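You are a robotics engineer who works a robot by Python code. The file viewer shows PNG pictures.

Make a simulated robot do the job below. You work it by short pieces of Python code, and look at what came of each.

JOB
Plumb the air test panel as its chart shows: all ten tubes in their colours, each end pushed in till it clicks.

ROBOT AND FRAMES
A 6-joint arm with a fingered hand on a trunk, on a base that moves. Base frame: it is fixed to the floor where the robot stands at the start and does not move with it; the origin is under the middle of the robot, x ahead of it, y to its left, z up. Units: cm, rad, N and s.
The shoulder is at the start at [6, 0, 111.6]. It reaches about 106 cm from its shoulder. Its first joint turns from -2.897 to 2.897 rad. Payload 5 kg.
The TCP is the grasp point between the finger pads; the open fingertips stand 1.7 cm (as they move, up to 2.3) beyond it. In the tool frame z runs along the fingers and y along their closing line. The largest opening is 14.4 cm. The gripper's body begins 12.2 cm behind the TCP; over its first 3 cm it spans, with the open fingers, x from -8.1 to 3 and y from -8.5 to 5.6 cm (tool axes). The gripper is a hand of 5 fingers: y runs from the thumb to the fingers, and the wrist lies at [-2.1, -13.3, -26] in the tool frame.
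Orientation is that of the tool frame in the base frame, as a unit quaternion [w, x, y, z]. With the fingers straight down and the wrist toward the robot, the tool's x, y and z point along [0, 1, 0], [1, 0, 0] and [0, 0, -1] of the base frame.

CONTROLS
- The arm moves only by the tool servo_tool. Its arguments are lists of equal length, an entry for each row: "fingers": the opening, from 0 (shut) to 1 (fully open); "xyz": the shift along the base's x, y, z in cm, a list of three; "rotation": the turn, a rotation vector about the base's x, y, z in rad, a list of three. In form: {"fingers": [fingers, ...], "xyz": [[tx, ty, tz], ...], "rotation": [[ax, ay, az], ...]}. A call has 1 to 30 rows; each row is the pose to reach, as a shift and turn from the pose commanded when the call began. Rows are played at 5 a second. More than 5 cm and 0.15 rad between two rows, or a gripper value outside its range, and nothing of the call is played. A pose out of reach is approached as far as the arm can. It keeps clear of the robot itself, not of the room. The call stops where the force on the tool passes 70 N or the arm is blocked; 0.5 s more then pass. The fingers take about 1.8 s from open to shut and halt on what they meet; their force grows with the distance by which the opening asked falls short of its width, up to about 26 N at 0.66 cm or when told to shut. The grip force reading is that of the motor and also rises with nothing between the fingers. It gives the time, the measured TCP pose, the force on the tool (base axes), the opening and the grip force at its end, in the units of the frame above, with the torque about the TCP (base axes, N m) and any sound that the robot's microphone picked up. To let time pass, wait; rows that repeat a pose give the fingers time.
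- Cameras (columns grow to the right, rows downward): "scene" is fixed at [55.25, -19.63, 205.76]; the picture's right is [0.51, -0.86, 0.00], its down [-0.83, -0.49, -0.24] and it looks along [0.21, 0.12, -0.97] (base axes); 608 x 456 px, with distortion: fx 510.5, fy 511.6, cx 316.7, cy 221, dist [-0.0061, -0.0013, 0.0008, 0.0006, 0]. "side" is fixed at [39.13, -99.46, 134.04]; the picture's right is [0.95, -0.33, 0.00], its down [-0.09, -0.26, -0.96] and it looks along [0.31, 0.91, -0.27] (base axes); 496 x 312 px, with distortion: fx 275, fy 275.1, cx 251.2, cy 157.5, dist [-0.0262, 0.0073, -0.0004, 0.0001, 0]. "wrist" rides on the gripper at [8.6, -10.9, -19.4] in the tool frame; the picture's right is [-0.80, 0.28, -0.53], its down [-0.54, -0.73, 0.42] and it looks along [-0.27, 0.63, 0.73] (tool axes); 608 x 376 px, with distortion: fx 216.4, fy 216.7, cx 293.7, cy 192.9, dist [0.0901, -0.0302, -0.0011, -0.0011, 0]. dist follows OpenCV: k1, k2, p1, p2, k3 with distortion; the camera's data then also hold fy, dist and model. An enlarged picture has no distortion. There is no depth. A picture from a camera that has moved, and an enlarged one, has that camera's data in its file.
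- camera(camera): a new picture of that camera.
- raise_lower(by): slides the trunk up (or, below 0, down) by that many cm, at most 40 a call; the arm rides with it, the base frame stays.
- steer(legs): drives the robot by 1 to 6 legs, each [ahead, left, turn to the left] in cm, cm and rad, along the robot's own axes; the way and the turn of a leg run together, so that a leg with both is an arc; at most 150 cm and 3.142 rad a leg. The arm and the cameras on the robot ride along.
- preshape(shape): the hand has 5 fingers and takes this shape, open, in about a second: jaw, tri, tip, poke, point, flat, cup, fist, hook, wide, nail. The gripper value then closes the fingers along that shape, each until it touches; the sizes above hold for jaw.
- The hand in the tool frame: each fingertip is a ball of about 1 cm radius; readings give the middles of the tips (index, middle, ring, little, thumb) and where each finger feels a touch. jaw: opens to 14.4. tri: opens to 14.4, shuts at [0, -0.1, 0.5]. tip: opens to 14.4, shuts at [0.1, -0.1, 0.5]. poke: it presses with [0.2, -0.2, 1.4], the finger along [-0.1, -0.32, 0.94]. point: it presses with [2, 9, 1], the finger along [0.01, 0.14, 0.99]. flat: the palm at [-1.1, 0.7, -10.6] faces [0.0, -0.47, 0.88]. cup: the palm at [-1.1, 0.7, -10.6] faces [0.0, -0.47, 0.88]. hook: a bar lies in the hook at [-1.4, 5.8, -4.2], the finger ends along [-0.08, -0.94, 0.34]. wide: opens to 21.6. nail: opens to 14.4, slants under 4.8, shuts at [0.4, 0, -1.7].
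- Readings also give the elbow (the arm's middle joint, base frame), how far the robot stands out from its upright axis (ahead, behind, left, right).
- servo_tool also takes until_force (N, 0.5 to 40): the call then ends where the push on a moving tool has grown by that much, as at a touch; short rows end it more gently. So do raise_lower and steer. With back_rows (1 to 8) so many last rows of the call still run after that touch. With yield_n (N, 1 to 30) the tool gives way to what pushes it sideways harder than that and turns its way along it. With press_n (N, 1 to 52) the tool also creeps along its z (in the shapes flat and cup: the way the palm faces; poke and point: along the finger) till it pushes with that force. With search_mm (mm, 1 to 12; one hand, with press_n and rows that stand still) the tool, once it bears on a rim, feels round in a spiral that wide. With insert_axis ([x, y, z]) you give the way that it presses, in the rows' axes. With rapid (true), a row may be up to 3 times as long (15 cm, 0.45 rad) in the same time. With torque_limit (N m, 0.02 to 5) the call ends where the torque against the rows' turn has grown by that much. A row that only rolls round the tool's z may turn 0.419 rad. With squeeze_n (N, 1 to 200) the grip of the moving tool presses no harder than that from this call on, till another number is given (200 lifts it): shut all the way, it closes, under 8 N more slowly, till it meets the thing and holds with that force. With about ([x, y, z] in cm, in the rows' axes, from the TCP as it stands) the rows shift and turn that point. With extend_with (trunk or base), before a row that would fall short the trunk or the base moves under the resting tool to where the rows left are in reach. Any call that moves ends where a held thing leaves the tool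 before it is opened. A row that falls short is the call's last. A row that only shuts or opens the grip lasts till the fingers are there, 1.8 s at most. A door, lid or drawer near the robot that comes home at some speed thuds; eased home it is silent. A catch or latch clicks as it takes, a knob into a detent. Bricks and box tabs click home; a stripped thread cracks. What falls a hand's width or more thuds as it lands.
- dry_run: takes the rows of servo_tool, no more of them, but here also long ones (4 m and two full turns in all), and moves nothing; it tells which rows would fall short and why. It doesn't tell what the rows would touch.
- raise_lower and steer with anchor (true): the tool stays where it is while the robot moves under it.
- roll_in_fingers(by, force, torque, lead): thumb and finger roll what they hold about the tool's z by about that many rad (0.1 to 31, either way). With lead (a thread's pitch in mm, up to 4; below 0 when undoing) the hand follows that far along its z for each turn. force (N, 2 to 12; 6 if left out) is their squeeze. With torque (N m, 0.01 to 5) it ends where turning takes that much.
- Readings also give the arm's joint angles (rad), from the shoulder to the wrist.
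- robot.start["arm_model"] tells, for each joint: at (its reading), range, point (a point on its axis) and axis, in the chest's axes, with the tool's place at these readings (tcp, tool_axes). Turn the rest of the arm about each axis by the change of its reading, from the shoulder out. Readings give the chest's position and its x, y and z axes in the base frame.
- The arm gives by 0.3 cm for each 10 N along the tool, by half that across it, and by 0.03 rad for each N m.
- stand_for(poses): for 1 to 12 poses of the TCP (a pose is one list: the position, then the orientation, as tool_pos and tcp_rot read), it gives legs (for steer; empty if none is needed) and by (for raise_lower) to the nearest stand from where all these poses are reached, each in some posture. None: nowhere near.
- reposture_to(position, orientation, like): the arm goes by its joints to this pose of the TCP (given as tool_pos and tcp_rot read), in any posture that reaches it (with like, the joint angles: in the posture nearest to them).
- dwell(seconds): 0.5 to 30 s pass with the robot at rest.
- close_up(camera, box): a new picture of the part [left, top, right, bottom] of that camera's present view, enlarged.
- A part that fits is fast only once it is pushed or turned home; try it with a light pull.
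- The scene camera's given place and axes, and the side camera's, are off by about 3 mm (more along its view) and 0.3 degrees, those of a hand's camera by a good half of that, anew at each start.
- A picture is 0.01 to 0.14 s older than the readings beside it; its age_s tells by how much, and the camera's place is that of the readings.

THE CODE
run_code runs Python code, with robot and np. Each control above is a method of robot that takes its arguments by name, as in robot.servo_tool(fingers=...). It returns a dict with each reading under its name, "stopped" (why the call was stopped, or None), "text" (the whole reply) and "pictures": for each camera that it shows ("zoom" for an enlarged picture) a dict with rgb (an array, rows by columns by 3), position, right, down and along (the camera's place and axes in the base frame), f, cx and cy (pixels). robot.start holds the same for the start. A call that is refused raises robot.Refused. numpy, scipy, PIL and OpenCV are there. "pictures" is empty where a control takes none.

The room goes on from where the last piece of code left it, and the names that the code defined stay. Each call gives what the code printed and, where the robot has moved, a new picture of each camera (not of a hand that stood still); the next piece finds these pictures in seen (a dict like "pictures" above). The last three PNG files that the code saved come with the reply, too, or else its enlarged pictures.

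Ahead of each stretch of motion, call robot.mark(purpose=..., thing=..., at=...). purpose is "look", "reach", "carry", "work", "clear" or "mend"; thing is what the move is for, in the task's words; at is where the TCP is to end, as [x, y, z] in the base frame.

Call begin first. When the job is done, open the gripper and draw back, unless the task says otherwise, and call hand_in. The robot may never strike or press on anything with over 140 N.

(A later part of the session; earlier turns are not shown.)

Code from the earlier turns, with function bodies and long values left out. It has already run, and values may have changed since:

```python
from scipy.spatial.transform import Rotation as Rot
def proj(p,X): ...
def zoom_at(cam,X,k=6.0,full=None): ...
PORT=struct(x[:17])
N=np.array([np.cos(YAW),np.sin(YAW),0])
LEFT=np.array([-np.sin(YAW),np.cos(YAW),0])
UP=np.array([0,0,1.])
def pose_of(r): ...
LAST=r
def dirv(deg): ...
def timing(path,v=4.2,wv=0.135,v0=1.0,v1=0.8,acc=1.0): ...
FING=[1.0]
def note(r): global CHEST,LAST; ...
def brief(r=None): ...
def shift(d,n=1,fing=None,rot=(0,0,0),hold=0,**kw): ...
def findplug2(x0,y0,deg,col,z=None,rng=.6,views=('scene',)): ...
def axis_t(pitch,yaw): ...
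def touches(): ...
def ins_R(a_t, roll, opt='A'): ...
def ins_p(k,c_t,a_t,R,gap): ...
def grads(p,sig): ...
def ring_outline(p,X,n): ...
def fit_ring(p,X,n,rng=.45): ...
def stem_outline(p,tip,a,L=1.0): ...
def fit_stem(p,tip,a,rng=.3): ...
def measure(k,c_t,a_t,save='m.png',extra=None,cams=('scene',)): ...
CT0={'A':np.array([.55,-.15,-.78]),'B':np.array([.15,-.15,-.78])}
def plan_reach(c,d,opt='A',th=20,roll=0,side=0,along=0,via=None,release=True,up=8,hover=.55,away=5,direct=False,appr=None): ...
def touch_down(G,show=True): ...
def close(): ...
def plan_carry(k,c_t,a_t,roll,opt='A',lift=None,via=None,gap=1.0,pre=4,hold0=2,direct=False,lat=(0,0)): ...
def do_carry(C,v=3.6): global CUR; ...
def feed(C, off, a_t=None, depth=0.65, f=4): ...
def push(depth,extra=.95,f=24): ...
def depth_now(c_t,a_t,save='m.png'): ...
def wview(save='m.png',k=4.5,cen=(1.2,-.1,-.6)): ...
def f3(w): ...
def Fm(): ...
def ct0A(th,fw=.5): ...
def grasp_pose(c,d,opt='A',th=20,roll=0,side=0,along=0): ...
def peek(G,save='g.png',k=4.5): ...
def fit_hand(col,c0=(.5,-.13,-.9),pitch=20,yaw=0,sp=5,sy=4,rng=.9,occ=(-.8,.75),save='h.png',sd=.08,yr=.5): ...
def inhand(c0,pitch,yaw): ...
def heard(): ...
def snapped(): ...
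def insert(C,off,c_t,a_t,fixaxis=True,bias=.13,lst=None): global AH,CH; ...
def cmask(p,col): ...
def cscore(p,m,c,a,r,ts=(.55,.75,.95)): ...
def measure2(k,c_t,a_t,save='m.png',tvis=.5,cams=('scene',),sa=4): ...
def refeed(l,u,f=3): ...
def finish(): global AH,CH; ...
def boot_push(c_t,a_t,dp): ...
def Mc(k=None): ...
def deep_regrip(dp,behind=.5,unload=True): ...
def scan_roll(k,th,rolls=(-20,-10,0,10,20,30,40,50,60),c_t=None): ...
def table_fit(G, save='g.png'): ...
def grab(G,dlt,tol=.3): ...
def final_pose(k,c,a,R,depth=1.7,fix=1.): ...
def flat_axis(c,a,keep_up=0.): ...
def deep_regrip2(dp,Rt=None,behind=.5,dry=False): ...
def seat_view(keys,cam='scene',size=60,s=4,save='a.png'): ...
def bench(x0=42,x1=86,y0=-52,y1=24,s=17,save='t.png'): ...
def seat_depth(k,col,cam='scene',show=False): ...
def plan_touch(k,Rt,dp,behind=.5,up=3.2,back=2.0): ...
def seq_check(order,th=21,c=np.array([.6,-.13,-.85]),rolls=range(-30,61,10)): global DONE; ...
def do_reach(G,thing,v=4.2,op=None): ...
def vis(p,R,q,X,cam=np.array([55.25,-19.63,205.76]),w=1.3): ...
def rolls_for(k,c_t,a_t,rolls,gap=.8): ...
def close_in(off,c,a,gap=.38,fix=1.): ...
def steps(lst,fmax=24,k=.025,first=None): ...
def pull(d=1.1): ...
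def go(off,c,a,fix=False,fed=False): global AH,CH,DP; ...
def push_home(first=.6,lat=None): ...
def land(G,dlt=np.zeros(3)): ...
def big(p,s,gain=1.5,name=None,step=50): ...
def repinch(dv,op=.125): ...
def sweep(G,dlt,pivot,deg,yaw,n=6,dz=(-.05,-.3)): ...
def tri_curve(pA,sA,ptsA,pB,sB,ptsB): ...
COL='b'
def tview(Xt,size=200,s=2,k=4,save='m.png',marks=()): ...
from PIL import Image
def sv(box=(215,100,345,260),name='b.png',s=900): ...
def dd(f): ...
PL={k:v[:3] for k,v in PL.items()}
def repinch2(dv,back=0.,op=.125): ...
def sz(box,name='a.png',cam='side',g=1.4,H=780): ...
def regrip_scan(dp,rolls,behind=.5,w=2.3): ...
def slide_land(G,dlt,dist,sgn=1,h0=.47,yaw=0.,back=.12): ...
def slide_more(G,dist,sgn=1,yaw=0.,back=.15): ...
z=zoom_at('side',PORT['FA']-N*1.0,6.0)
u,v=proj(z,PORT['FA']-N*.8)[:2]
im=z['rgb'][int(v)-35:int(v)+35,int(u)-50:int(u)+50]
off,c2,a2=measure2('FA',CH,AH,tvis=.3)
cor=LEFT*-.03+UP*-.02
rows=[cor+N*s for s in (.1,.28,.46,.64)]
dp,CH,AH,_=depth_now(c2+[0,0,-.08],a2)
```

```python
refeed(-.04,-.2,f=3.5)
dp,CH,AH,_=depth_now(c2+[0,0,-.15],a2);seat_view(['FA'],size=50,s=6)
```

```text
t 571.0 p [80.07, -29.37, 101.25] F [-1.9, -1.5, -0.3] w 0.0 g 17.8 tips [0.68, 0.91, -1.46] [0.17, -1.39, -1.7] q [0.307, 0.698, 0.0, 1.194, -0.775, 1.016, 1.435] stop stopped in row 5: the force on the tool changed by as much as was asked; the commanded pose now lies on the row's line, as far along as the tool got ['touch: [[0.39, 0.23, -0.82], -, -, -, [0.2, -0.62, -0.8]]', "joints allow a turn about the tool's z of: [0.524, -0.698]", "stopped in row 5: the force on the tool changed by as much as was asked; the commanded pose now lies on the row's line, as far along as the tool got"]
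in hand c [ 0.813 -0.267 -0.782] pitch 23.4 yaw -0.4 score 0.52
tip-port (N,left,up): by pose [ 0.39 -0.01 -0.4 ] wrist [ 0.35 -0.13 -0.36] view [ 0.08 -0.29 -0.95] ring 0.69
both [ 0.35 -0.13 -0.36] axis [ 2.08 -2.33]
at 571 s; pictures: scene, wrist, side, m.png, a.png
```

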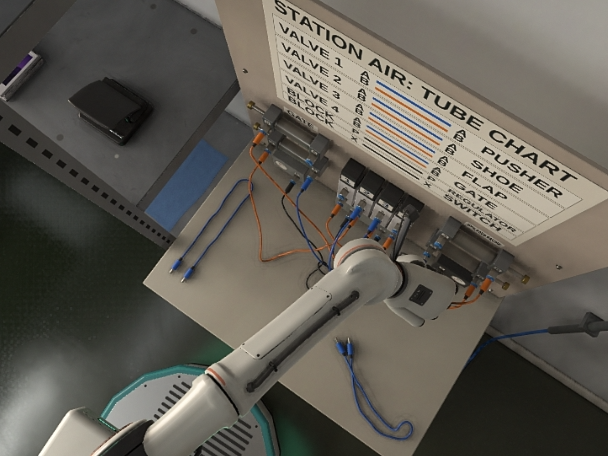

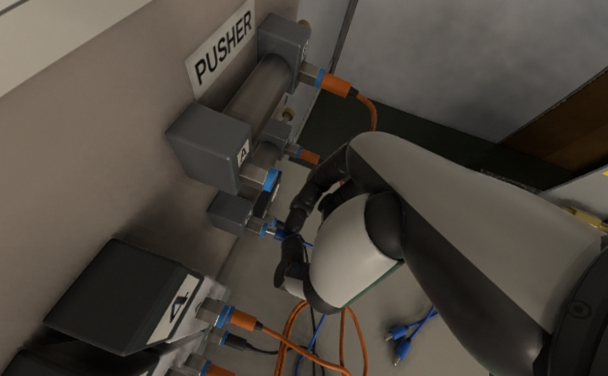

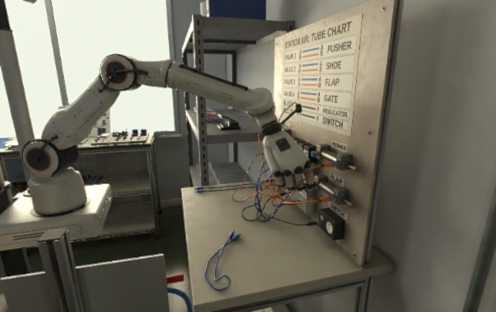

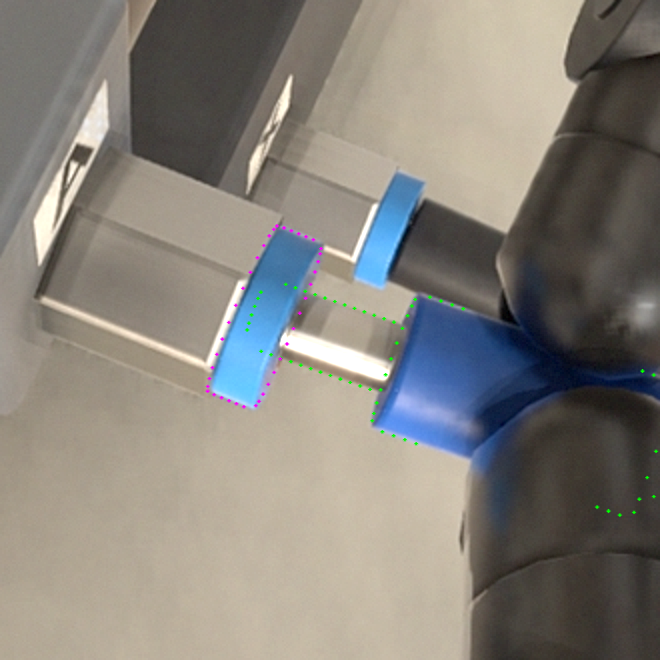

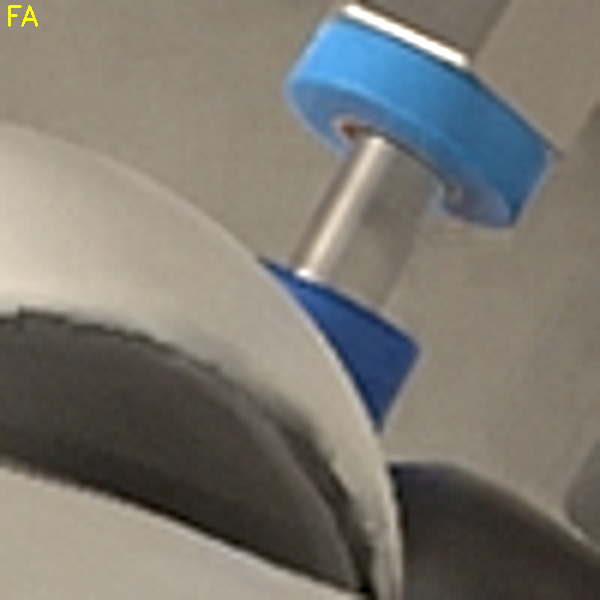

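```python
c_in=CH.copy()
ok=steps([.65],first=LEFT*-.04)
dp,CH,AH,_=depth_now(CH-AH*.25,AH);print('slip',(c_in-CH)@AH)
```

```text
step 0.65 lat [-0.04  0.  ] F [-10.51   0.84   2.02] M [9.6 2.8] g 25.8 w 0.0 []
in hand c [ 0.598 -0.272 -0.829] pitch 22.4 yaw 0.2 score 0.563
tip-port (N,left,up): by pose [ 0.6   0.05 -0.24] wrist [ 0.59 -0.07 -0.2 ] view [ 0.06 -0.3  -0.95] ring 0.74
both [ 0.59 -0.07 -0.2 ] axis [ 1.41 -1.43]
slip 0.21668764241912636
at 572 s; pictures: scene, wrist, side, m.png
```

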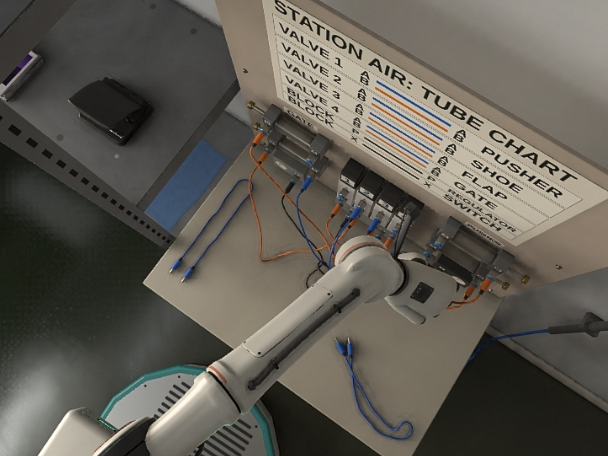

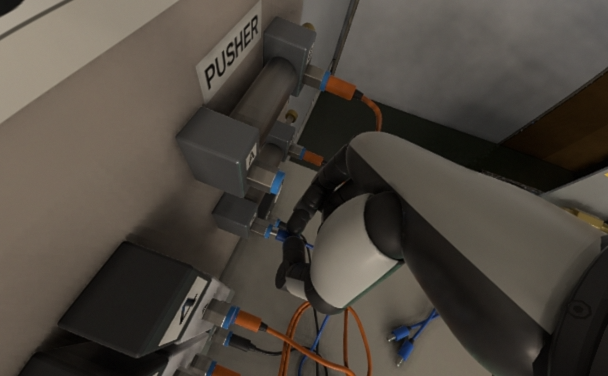

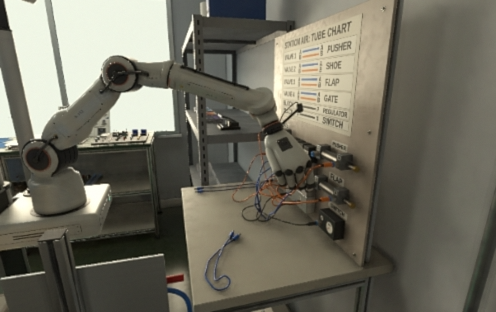

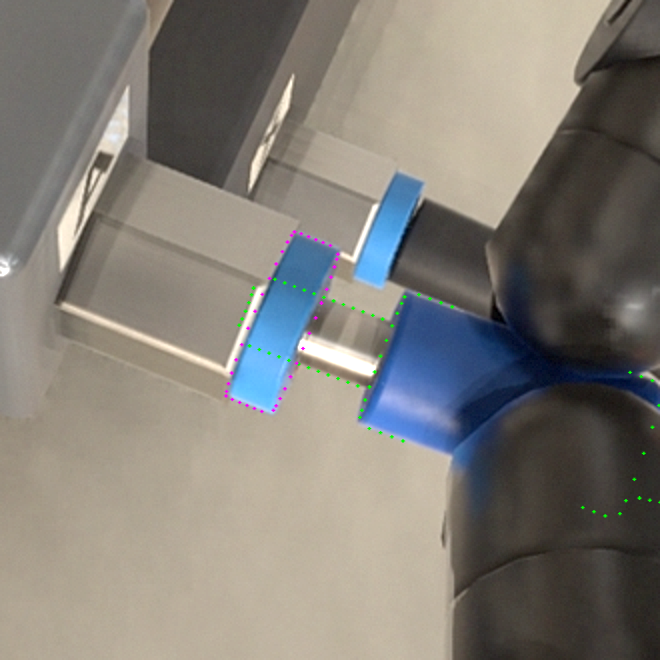

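```python
for st in (.35,.25,.2,.2):
    ok=steps([st])
    if ok: break
    dp,CH,AH,_=depth_now(CH-AH*.08,AH)
    if CH[0]<.22: break
if ok: pull(max(-Fm()@N,4)*.037+.1);wview()
```

```text
step 0.35 lat [-0.03  0.1 ] F [-15.95   0.86   1.64] M [ 6.4 -7.3] g 26.0 w 0.0 []
in hand c [ 0.443 -0.27  -0.852] pitch 23.6 yaw -0.5 score 0.554
tip-port (N,left,up): by pose [ 0.53 -0.01 -0.22] wrist [ 0.59 -0.06 -0.2 ] view [ 0.05 -0.29 -0.96] ring 0.74
both [ 0.59 -0.06 -0.2 ] axis [ 2.25 -2.46]
 step 0.25 lat [0.08 0.07] F [-16.42  -0.23   1.31] M [ 7.5 -8. ] g 25.7 w 0.0 []
in hand c [ 0.38  -0.266 -0.867] pitch 23.6 yaw -0.5 score 0.529
tip-port (N,left,up): by pose [ 0.57  0.1  -0.21] wrist [ 0.68 -0.05 -0.16] view [ 0.04 -0.29 -0.96] ring 0.73
both [ 0.68 -0.05 -0.16] axis [ 2.14 -2.49]
 step 0.2 lat [0.09 0.08] F [-19.02  -1.28   0.92] M [ 6.5 -7.2] g 25.7 w 0.0 []
in hand c [ 0.287 -0.271 -0.887] pitch 24.3 yaw -0.6 score 0.522
tip-port (N,left,up): by pose [ 0.64  0.1  -0.09] wrist [ 0.76  0.   -0.06] view [ 0.04 -0.29 -0.96] ring 0.72
both [ 0.76  0.   -0.06] axis [ 2.3  -3.13]
 step 0.2 lat [0.09 0.08] F [-19.8   -2.     1.01] M [ 6.6 -6.4] g 25.3 w 0.0 []
in hand c [ 0.258 -0.259 -0.877] pitch 22.5 yaw -1.5 score 0.556
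tip-port (N,left,up): by pose [ 0.96  0.11 -0.05] wrist [ 0.87  0.02 -0.03] view [ 0.03 -0.29 -0.96] ring 0.73
both [ 0.87  0.02 -0.03] axis [ 2.72 -1.22]
at 575 s; pictures: scene, wrist, side, m.png
```

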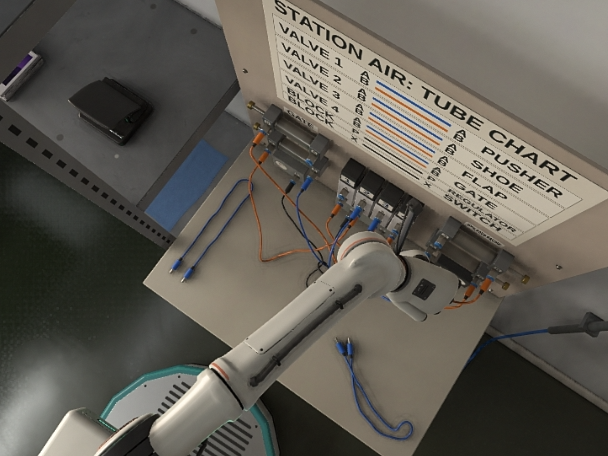

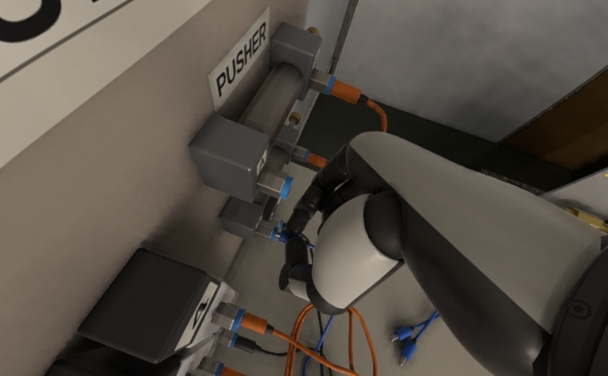

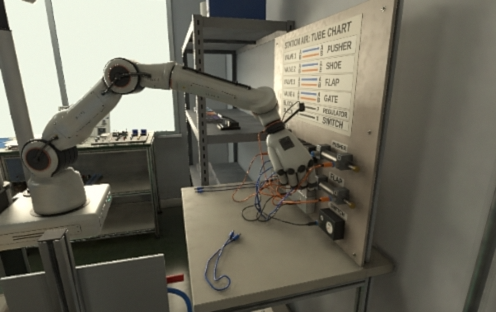

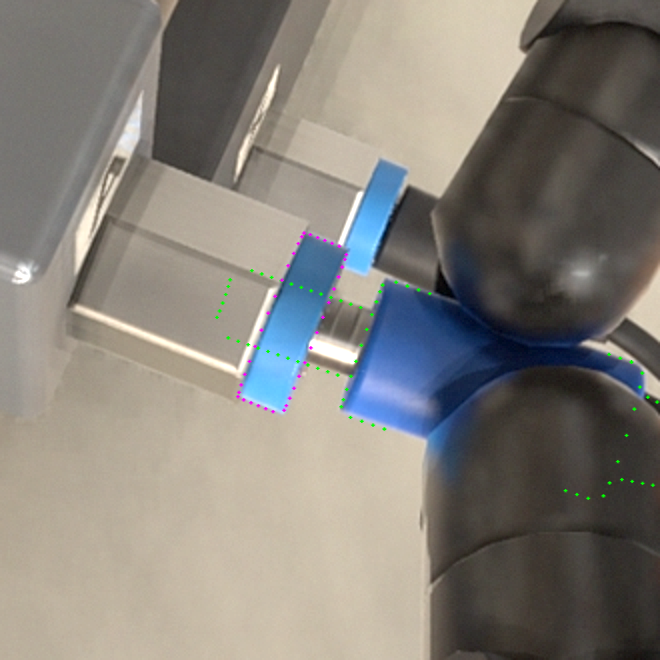

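```python
for st in (.2,.2):
    ok=steps([st])
    if ok: break
    dp,CH,AH,_=depth_now(CH-AH*.05,AH)
    if CH[0]<.12: break
if ok: pull(max(-Fm()@N,4)*.037+.1);wview()
```

```text
step 0.2 lat [0.09 0.09] F [-14.12  -3.05   1.2 ] M [-4.2 -4.8] g 25.7 w 0.0 ['heard: snap']
pull F [ 2.36 -3.42  1.  ] w 0.0 []
at 577 s; pictures: scene, wrist, side, m.png
```

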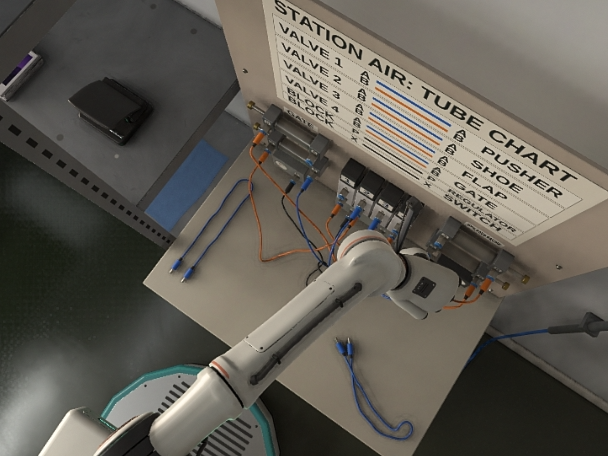

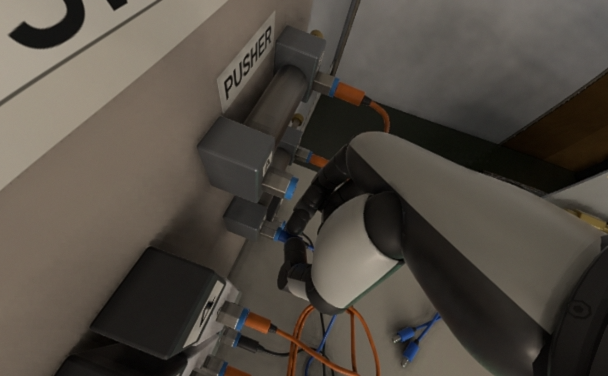

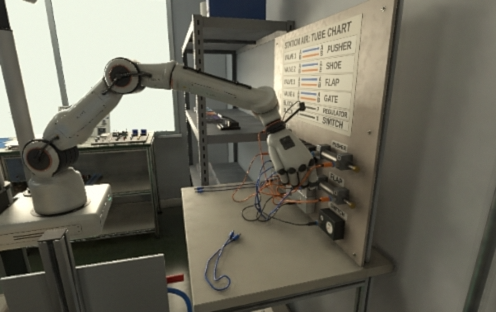

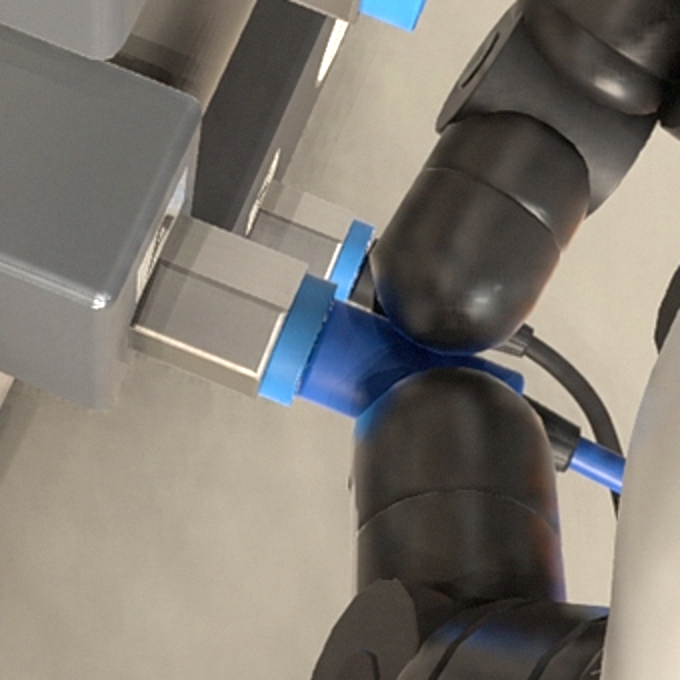

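```python
shift(-N*.13+LEFT*-.08,n=1,hold=2);print(f3(Fm()));wview()
for nme in ('b1l','b1r'):
    x,y=PL[nme][0][:2];PL[nme]=findplug2(x,y,177,'b')[:3];print(nme,PL[nme])
c,d,_=PL['b1r']
G=plan_reach(c,d-8,'A',21,-7,side=.45,up=8,away=2,via=[(73,-24,111),(61,2,106)],hover=.9,release=True,along=-.1);G['side']=.45
rows=timing(G['path'],v=4.2,v0=.8,v1=.5,acc=.8)
print([ (np.round(r[0],0).tolist(),int(np.degrees(np.arctan2(r[1][1,0],r[1][0,0])))) for r in rows[::3]],rows[-1][0])
```

```text
[ 3.9  -2.22  0.54]
b1l (array([54.788, 18.676, 86.52 ]), np.float64(177.36793645036022), np.float64(0.416291148994138))
b1r (array([54.565, 15.073, 86.52 ]), np.float64(177.13049968125122), np.float64(0.4519305159711812))
{'ok': True, 'L': np.float64(67.8), 'rot': 3.16, 'margin': np.float64(0.73), 'j6min': np.float64(1.04), 'j4min': np.float64(1.12), 'clear': (1.96, 'table', 2), 'at': 0.99, 'q': array([ 0.05,  0.71,  1.68,  0.47,  1.42, -2.27])}
at grasp (1.06, 'table', 2)
[([81.0, -29.0, 103.0], -5), ([75.0, -27.0, 108.0], 3), ([71.0, -20.0, 110.0], 23), ([68.0, -14.0, 109.0], 44), ([66.0, -9.0, 108.0], 66), ([64.0, -4.0, 107.0], 89), ([61.0, 1.0, 106.0], 111), ([59.0, 6.0, 102.0], 135), ([56.0, 12.0, 97.0], 158), ([55.0, 15.0, 89.0], 171)] [54.819 14.829 86.546]
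at 578 s; pictures: scene, wrist, side, m.png
```

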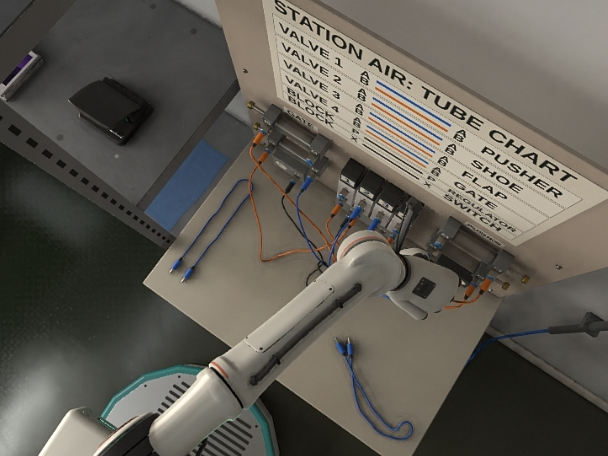

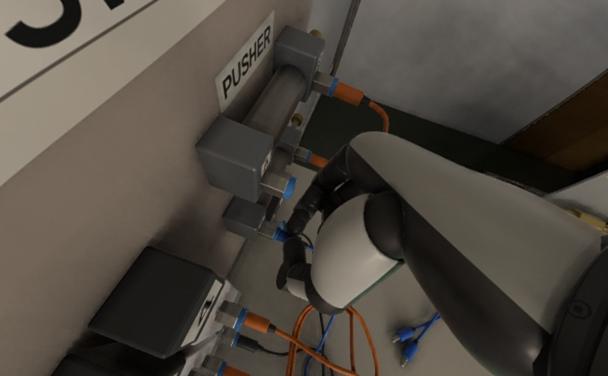

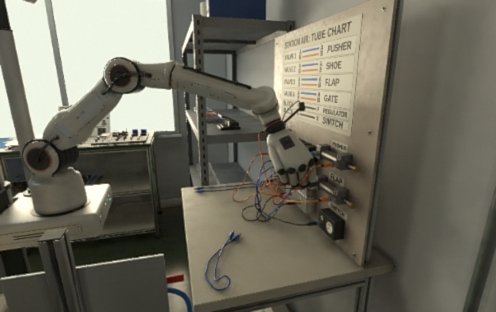

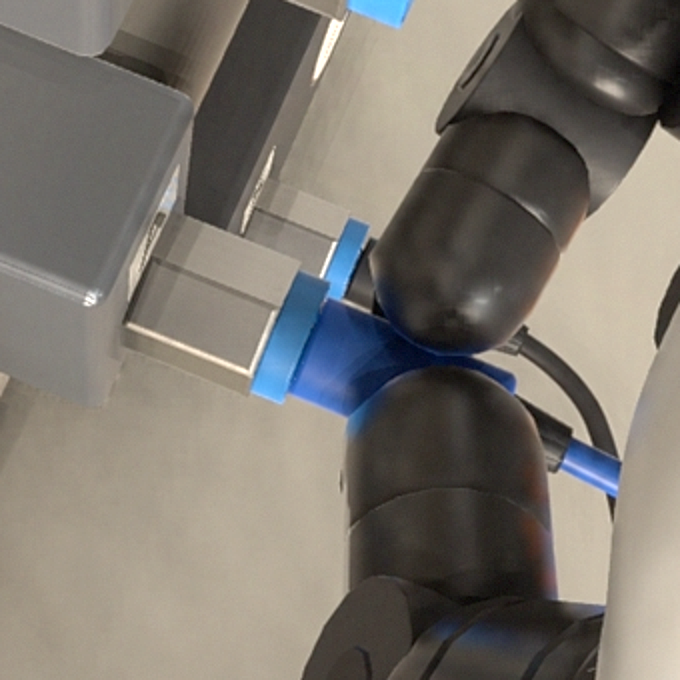

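```python
do_reach(G,'blue tube end')
dlt=table_fit(G)
print(seat_depth('FA','b'))
```

```text
t 585.9 p [54.5, 14.91, 86.63] F [-0.8, 0.7, 0.9] w 2.28 g 0.0 tips [0.31, 2.26, -1.46] [0.31, -2.32, -1.82] q [0.056, 0.712, 0.0, 1.688, 0.471, 1.428, -2.272] stop None ["joints allow a turn about the tool's z of: [1.222, -0.698]"]
in hand c [0.195 0.327 0.135] pitch 21.1 yaw -7.4 score 0.572
offset fwd,left 0.04 -0.2
(np.float64(1.21), np.float64(0.68), np.float64(0.62))
at 586 s; pictures: scene, wrist, side, g.png
```

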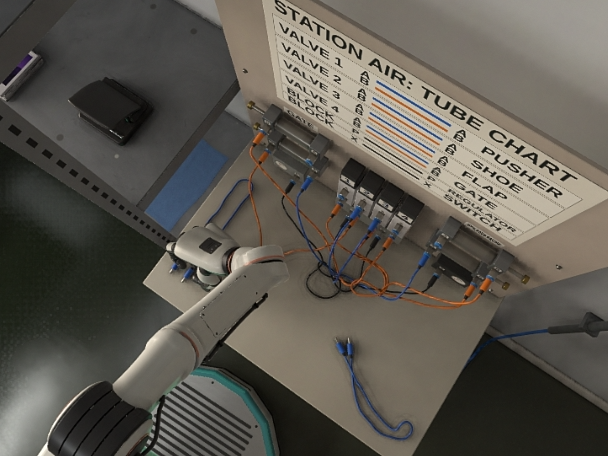

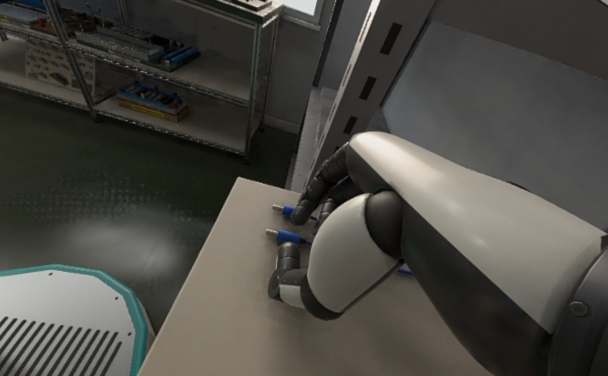

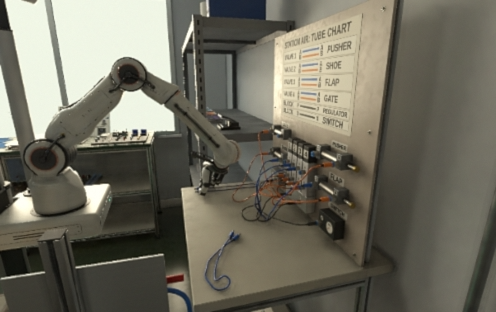

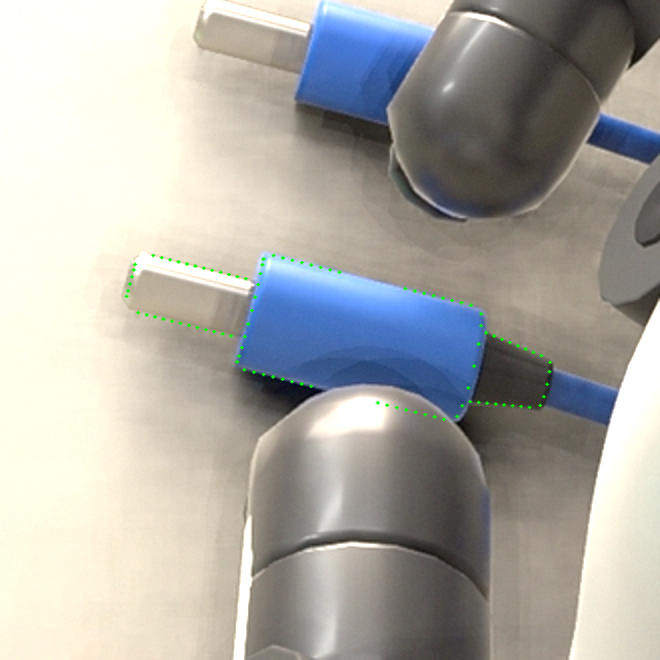

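```python
def arc_land(G,dlt,dplug,Lp,deg,yaw,droll,h0=.3,back=.05):
    p,R=pose_of(LAST);h=p[2]-G['pg'][2];pv=p+dlt-dirv(dplug)*Lp
    prof=[(0.0,h0+.25,0),(.05,h0+.05,0),(.2,h0,0),(.4,h0,.1),(.62,h0,.4),(.82,h0-.05,.75),(.95,.15,.95),(1,-.02,1),(1,-.2,1),(1,-.38,1),(1,-.55,1)]
    xyz=[];rot=[];c_t=CT0['A']
    for s,z,r in prof:
        Ry=Rot.from_rotvec(UP*np.radians(yaw*s));Rr=Rot.from_rotvec(dirv(G['d'])*np.radians(droll*r));Q=Ry*Rr
        cc=p+dlt+R@c_t;c1=pv+R@c_t+Rot.from_rotvec(UP*np.radians(deg*s)).apply(cc-pv-R@c_t)-dirv(dplug)*back*s
        xyz.append((c1-Q.apply(R@c_t)-p+UP*(z-h)).tolist());rot.append(Q.as_rotvec().tolist())
    robot.mark(purpose='reach',thing='blue tube end',at=(p+xyz[-3]).tolist())
    note(robot.servo_tool(fingers=[FING[0]]*len(xyz),xyz=xyz,rotation=rot,until_force=2.5));brief()
    G['d']+=yaw;G['side']=0
    peek(G)
arc_land(G,dlt*.5,177,17,14,19,11)
print(G['pg'])
```

```text
t 588.9 p [54.81, 10.84, 85.56] F [-0.6, -0.6, 0.9] w 2.28 g 0.1 tips [0.27, 2.29, -1.52] [0.31, -2.32, -1.82] q [-0.012, 0.787, 0.0, 1.491, 0.086, 1.583, -2.299] stop stopped in row 10: the force on the tool changed by as much as was asked; the commanded pose now lies on the row's line, as far along as the tool got ['touch: [[-0.29, 2.02, -0.83], -, -, -, -]', "joints allow a turn about the tool's z of: [1.222, -0.524]", "stopped in row 10: the force on the tool changed by as much as was asked; the commanded pose now lies on the row's line, as far along as the tool got"]
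[54.819 14.829 85.646]
at 589 s; pictures: scene, wrist, side, g.png
```

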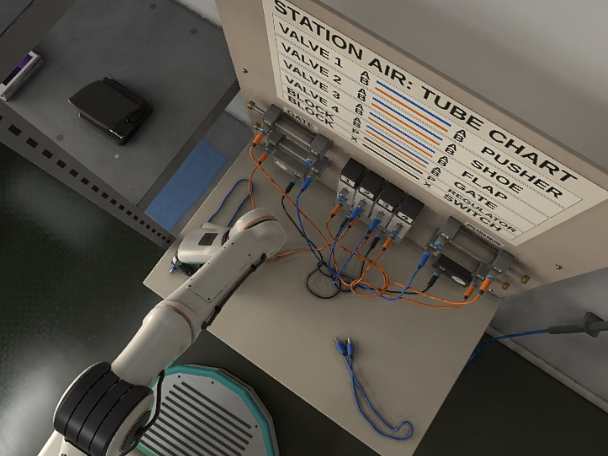

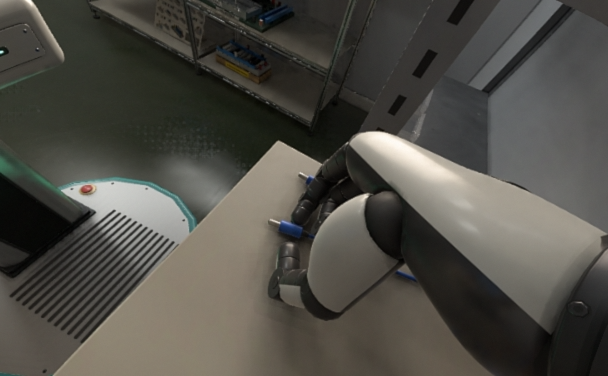

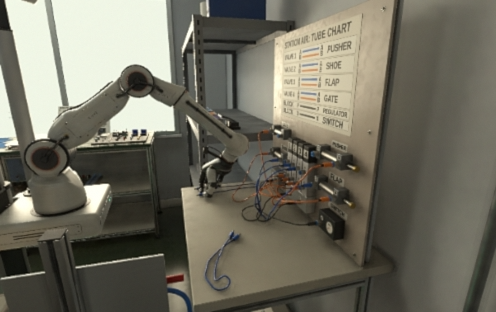

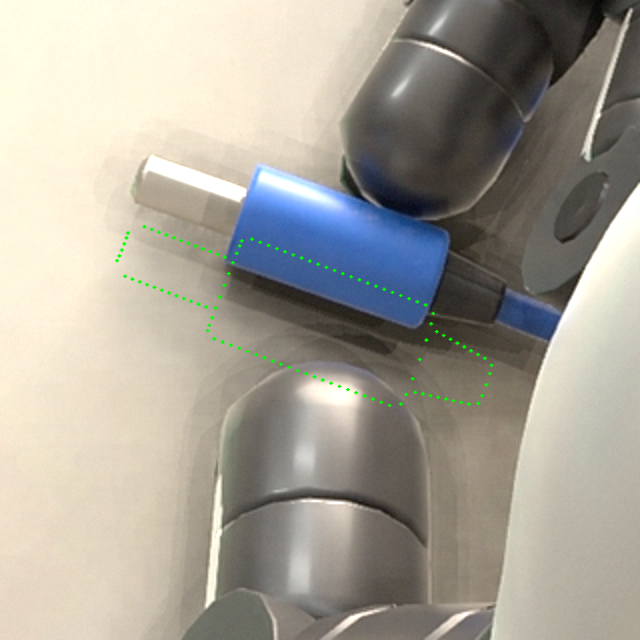

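```python
close();c_t,a_t,_=fit_hand(COL,CT0['A']+[0,0,-.08],G['th'],0,sp=.5,sy=8,rng=.8)
a_p=axis_t(21,1.0)
rolls_for('4A',c_t,a_p,(10,13,16,19,22))
```

```text
t 591.8 p [54.83, 10.69, 85.44] F [0.1, 1.1, 2.6] w 0.39 g 6.0 tips [0.48, 1.03, -1.66] [0.42, -1.52, -1.75] q [-0.01, 0.789, 0.0, 1.492, 0.086, 1.581, -2.3] stop None ['mean force: [-0.68, 0.26, 2.61]', 'touch: [[0.35, 0.29, -1.24], -, -, -, [0.45, -0.7, -1.21]]', "joints allow a turn about the tool's z of: [1.222, -0.524]"]
in hand c [ 0.679 -0.345 -0.713] pitch 20.8 yaw -0.1 score 0.434
10 (0.95, '3A', 1) (0.74, '3A', 1) vis (1.9, 23) (2.7, 23) [ 0.18  0.68  1.18 -0.84  1.12  1.52]
13 (1.13, '3A', 1) (0.94, '3A', 1) vis (1.4, 23) (2.3, 23) [ 0.2   0.69  1.16 -0.77  1.12  1.47]
16 (1.3, '3A', 1) (1.14, '3A', 1) vis (1.1, 23) (2.0, 23) [ 0.22  0.69  1.15 -0.7   1.13  1.42]
19 (1.2, 'FA', 10) (1.22, 'FA', 6) vis (0.8, 23) (1.5, 28) [ 0.24  0.7   1.13 -0.63  1.13  1.37]
22 (0.91, 'FA', 10) (1.13, 'FA', 6) vis (0.4, 28) (0.3, 28) [ 0.26  0.71  1.11 -0.57  1.15  1.33]
at 592 s; pictures: scene, wrist, side, h.png
```

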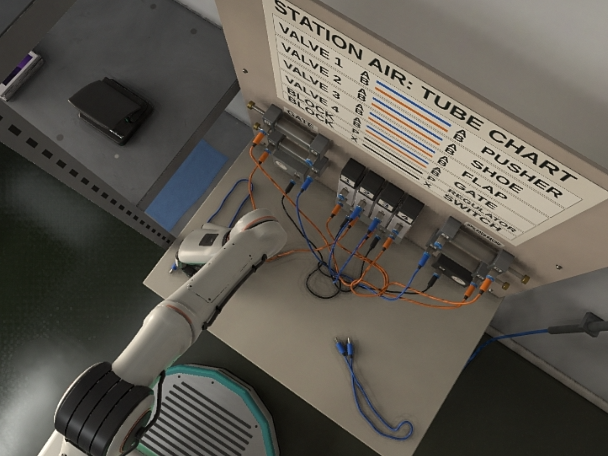

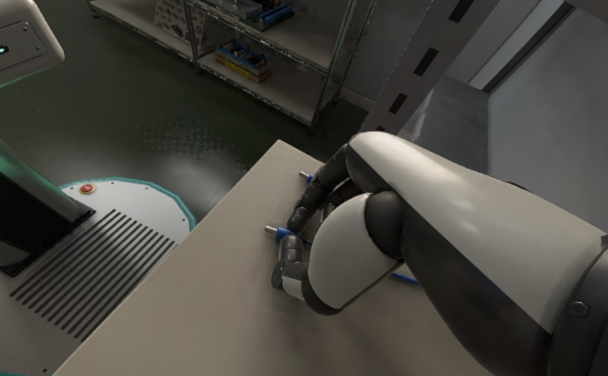

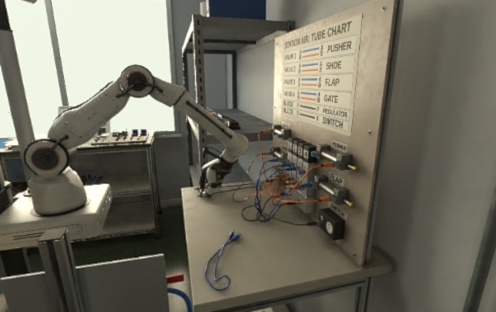

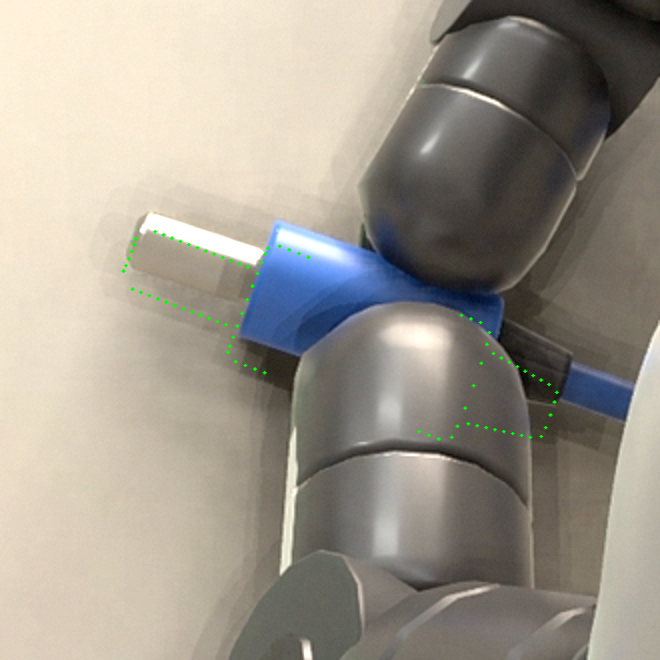

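```python
c_t=np.array([.68,-.16,-.85])
C=plan_carry('4A',c_t,a_p,17,lift=(-.5,-1.5,5),via=[(52,-2,96),(55,-20,103),(63,-38,108),(71,-25,109)],gap=.9,pre=2.5,lat=(0,2.0))
rows=timing(C['path'],v=3.6,v0=.6,v1=.5,acc=.6)
print([ (np.round(r[0],0).tolist(),int(np.degrees(np.arctan2(r[1][1,0],r[1][0,0])))) for r in rows[::3]],rows[-1][0])
print(max(np.linalg.norm(r[0]-r[1][:,0]*2-[56.5,18.6,86.5]) for r in rows))
```

```text
{'ok': True, 'L': np.float64(81.0), 'rot': 3.48, 'margin': np.float64(0.7), 'j6min': np.float64(1.06), 'j4min': np.float64(1.28), 'clear': (1.34, '3A', 1), 'at': 0.99, 'q': array([ 0.23,  0.61,  1.28, -0.67,  1.07,  1.44])}
seated (1.18, '3A', 1)
[([55.0, 10.0, 86.0], -173), ([54.0, 7.0, 91.0], 176), ([53.0, 0.0, 95.0], 153), ([53.0, -6.0, 98.0], 128), ([54.0, -12.0, 100.0], 105), ([55.0, -18.0, 102.0], 83), ([56.0, -23.0, 104.0], 61), ([59.0, -29.0, 105.0], 39), ([62.0, -35.0, 107.0], 18), ([68.0, -30.0, 109.0], 2), ([74.0, -23.0, 107.0], -5), ([79.0, -21.0, 104.0], -8)] [ 79.396 -21.079 103.058]
59.09831819556537
at 592 s; pictures: none, as the robot has not moved
```

```python
do_carry(C)
c_t,a_t=inhand(c_t,21,1)
off,c2,a2=measure2('4A',c_t,a_t,tvis=.3)
seat_view(['4A'],size=60,s=6)
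```

```text
t 600.1 p [79.44, -21.12, 102.94] F [-1.3, 0.0, 0.3] w 0.14 g 11.6 tips [0.51, 1.01, -1.56] [0.42, -1.39, -1.81] q [0.236, 0.611, 0.0, 1.272, -0.663, 1.068, 1.436] stop None ['touch: [[0.43, 0.33, -1.08], -, -, -, [0.19, -0.64, -1.19]]', "joints allow a turn about the tool's z of: [0.698, -0.698]"]
in hand c [ 0.89  -0.092 -0.824] pitch 19.8 yaw 4.6 score 0.581
tip-port wrist only [-0.64 -0.33 -0.07] joint [-0.67 -0.28  0.2 ] axis deg (left,up) [-4.06  0.05] was [-3.68  0.07] c [ 0.96 -0.24 -1.05] score 1.34
at 600 s; pictures: scene, wrist, side, m.png, a.png
```

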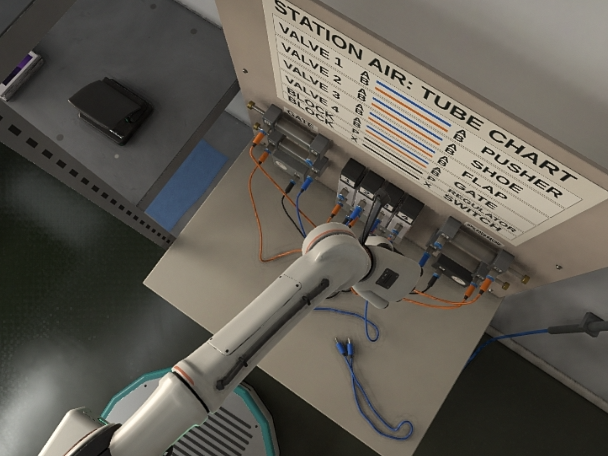

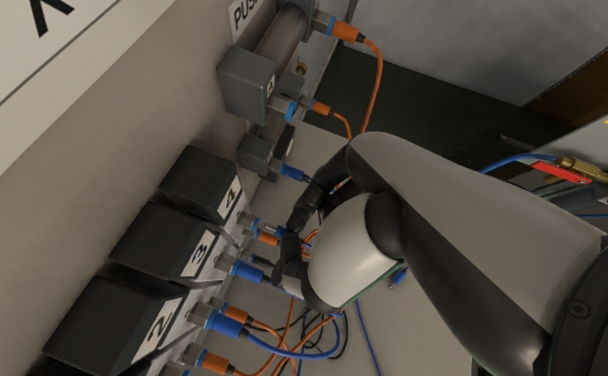

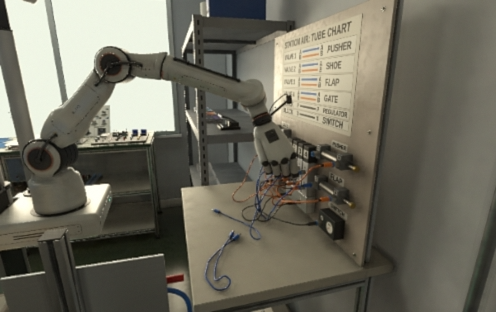

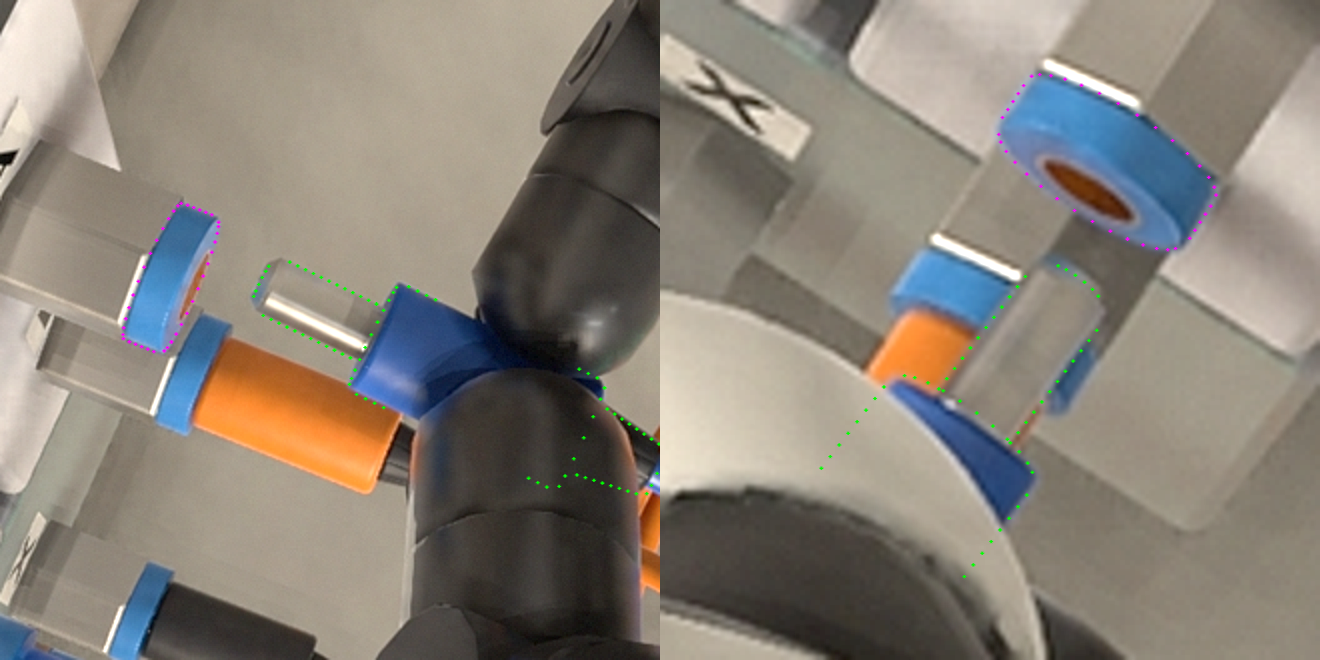

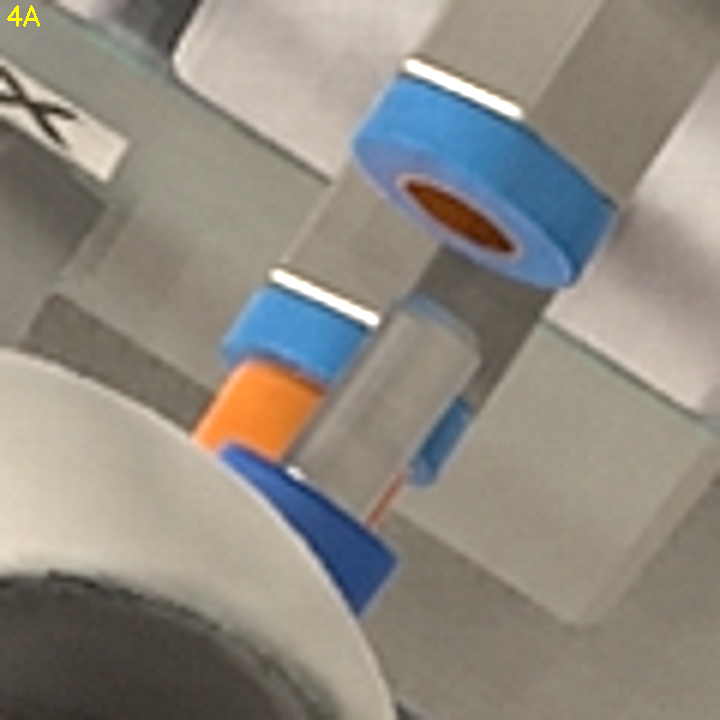

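```python
o=N*-.66+LEFT*-.28+UP*.17
close_in(o,c2,a2,fix=.8,gap=.3)
c_t,a_t=inhand(c_t,20,4)
off,c2,a2=measure2('4A',c_t,a_t,tvis=.3)
seat_view(['4A'],size=50,s=7)
```

```text
seated (0.98, '3A', 1) True [ 0.24  0.68  1.16 -0.64  1.09  1.35]
t 601.0 p [79.73, -21.03, 102.77] F [0.7, -1.1, -0.4] w 0.17 g 11.3 tips [0.51, 1.01, -1.56] [0.42, -1.39, -1.81] q [0.244, 0.618, 0.0, 1.264, -0.632, 1.045, 1.368] stop None ['touch: [[0.54, 0.5, -1.14], -, -, -, [0.28, -0.6, -1.17]]', "joints allow a turn about the tool's z of: [0.698, -0.698]"]
in hand c [ 0.863 -0.092 -0.815] pitch 19.4 yaw 4.8 score 0.625
tip-port wrist only [-0.29 -0.07 -0.24] joint [-0.29 -0.05 -0.14] axis deg (left,up) [-0.36  0.55] was [-0.61  0.28] c [ 0.89 -0.13 -0.89] score 1.4
at 601 s; pictures: scene, wrist, side, m.png, a.png
```

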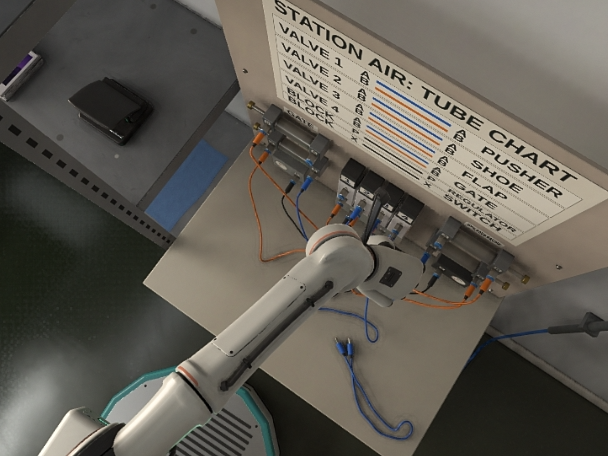

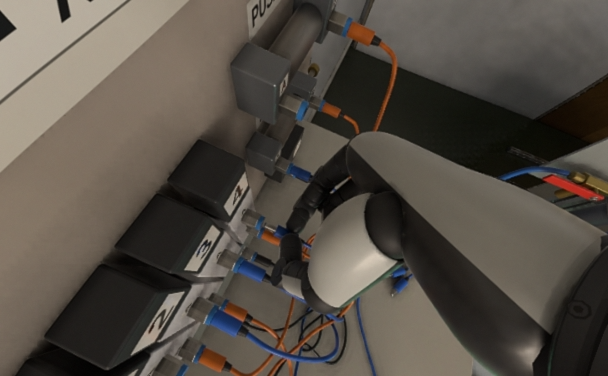

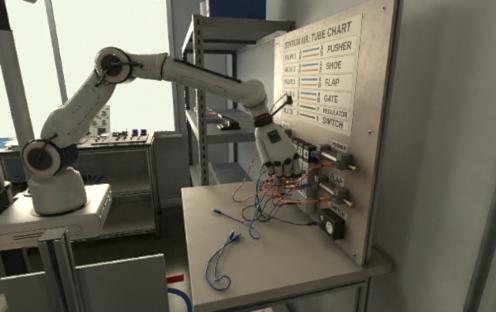

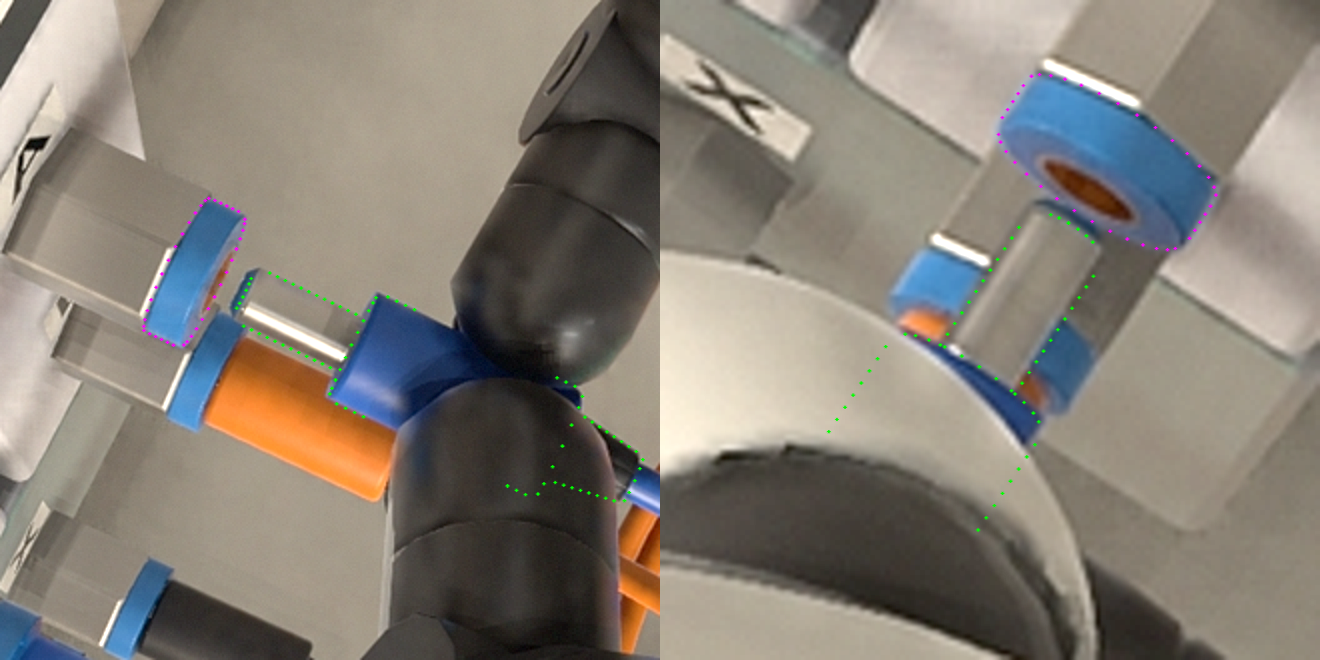

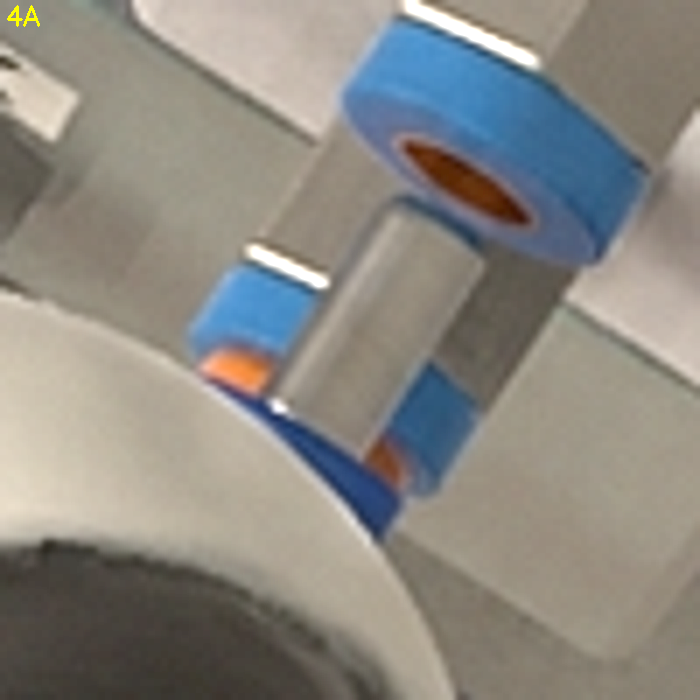

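```python
C['c_t']=c2
feed(C,N*-.29+LEFT*-.02+UP*-.03,None,depth=.55,f=3.5)
dp,CH,AH,_=depth_now(c2,a2);seat_view(['4A'],size=50,s=6)
```

```text
t 602.7 p [80.18, -20.99, 102.84] F [0.2, -0.3, 0.0] w 0.16 g 17.1 tips [0.51, 1.01, -1.56] [0.42, -1.39, -1.81] q [0.243, 0.628, 0.0, 1.248, -0.632, 1.051, 1.368] stop stopped in row 6: the force on the tool changed by as much as was asked; the commanded pose now lies on the row's line, as far along as the tool got ['touch: [[0.41, 0.39, -1.0], -, -, -, [0.3, -0.72, -1.01]]', "joints allow a turn about the tool's z of: [0.698, -0.698]", "stopped in row 6: the force on the tool changed by as much as was asked; the commanded pose now lies on the row's line, as far along as the tool got"]
in hand c [ 0.798 -0.143 -0.889] pitch 20.7 yaw 3.4 score 0.648
tip-port (N,left,up): by pose [-0.02  0.17 -0.17] wrist [-0.01  0.09 -0.15] view [ 0.1  -0.19 -0.98] ring 0.65
both [-0.01  0.09 -0.15] axis [ 1.09 -0.45]
at 603 s; pictures: scene, wrist, side, m.png, a.png
```

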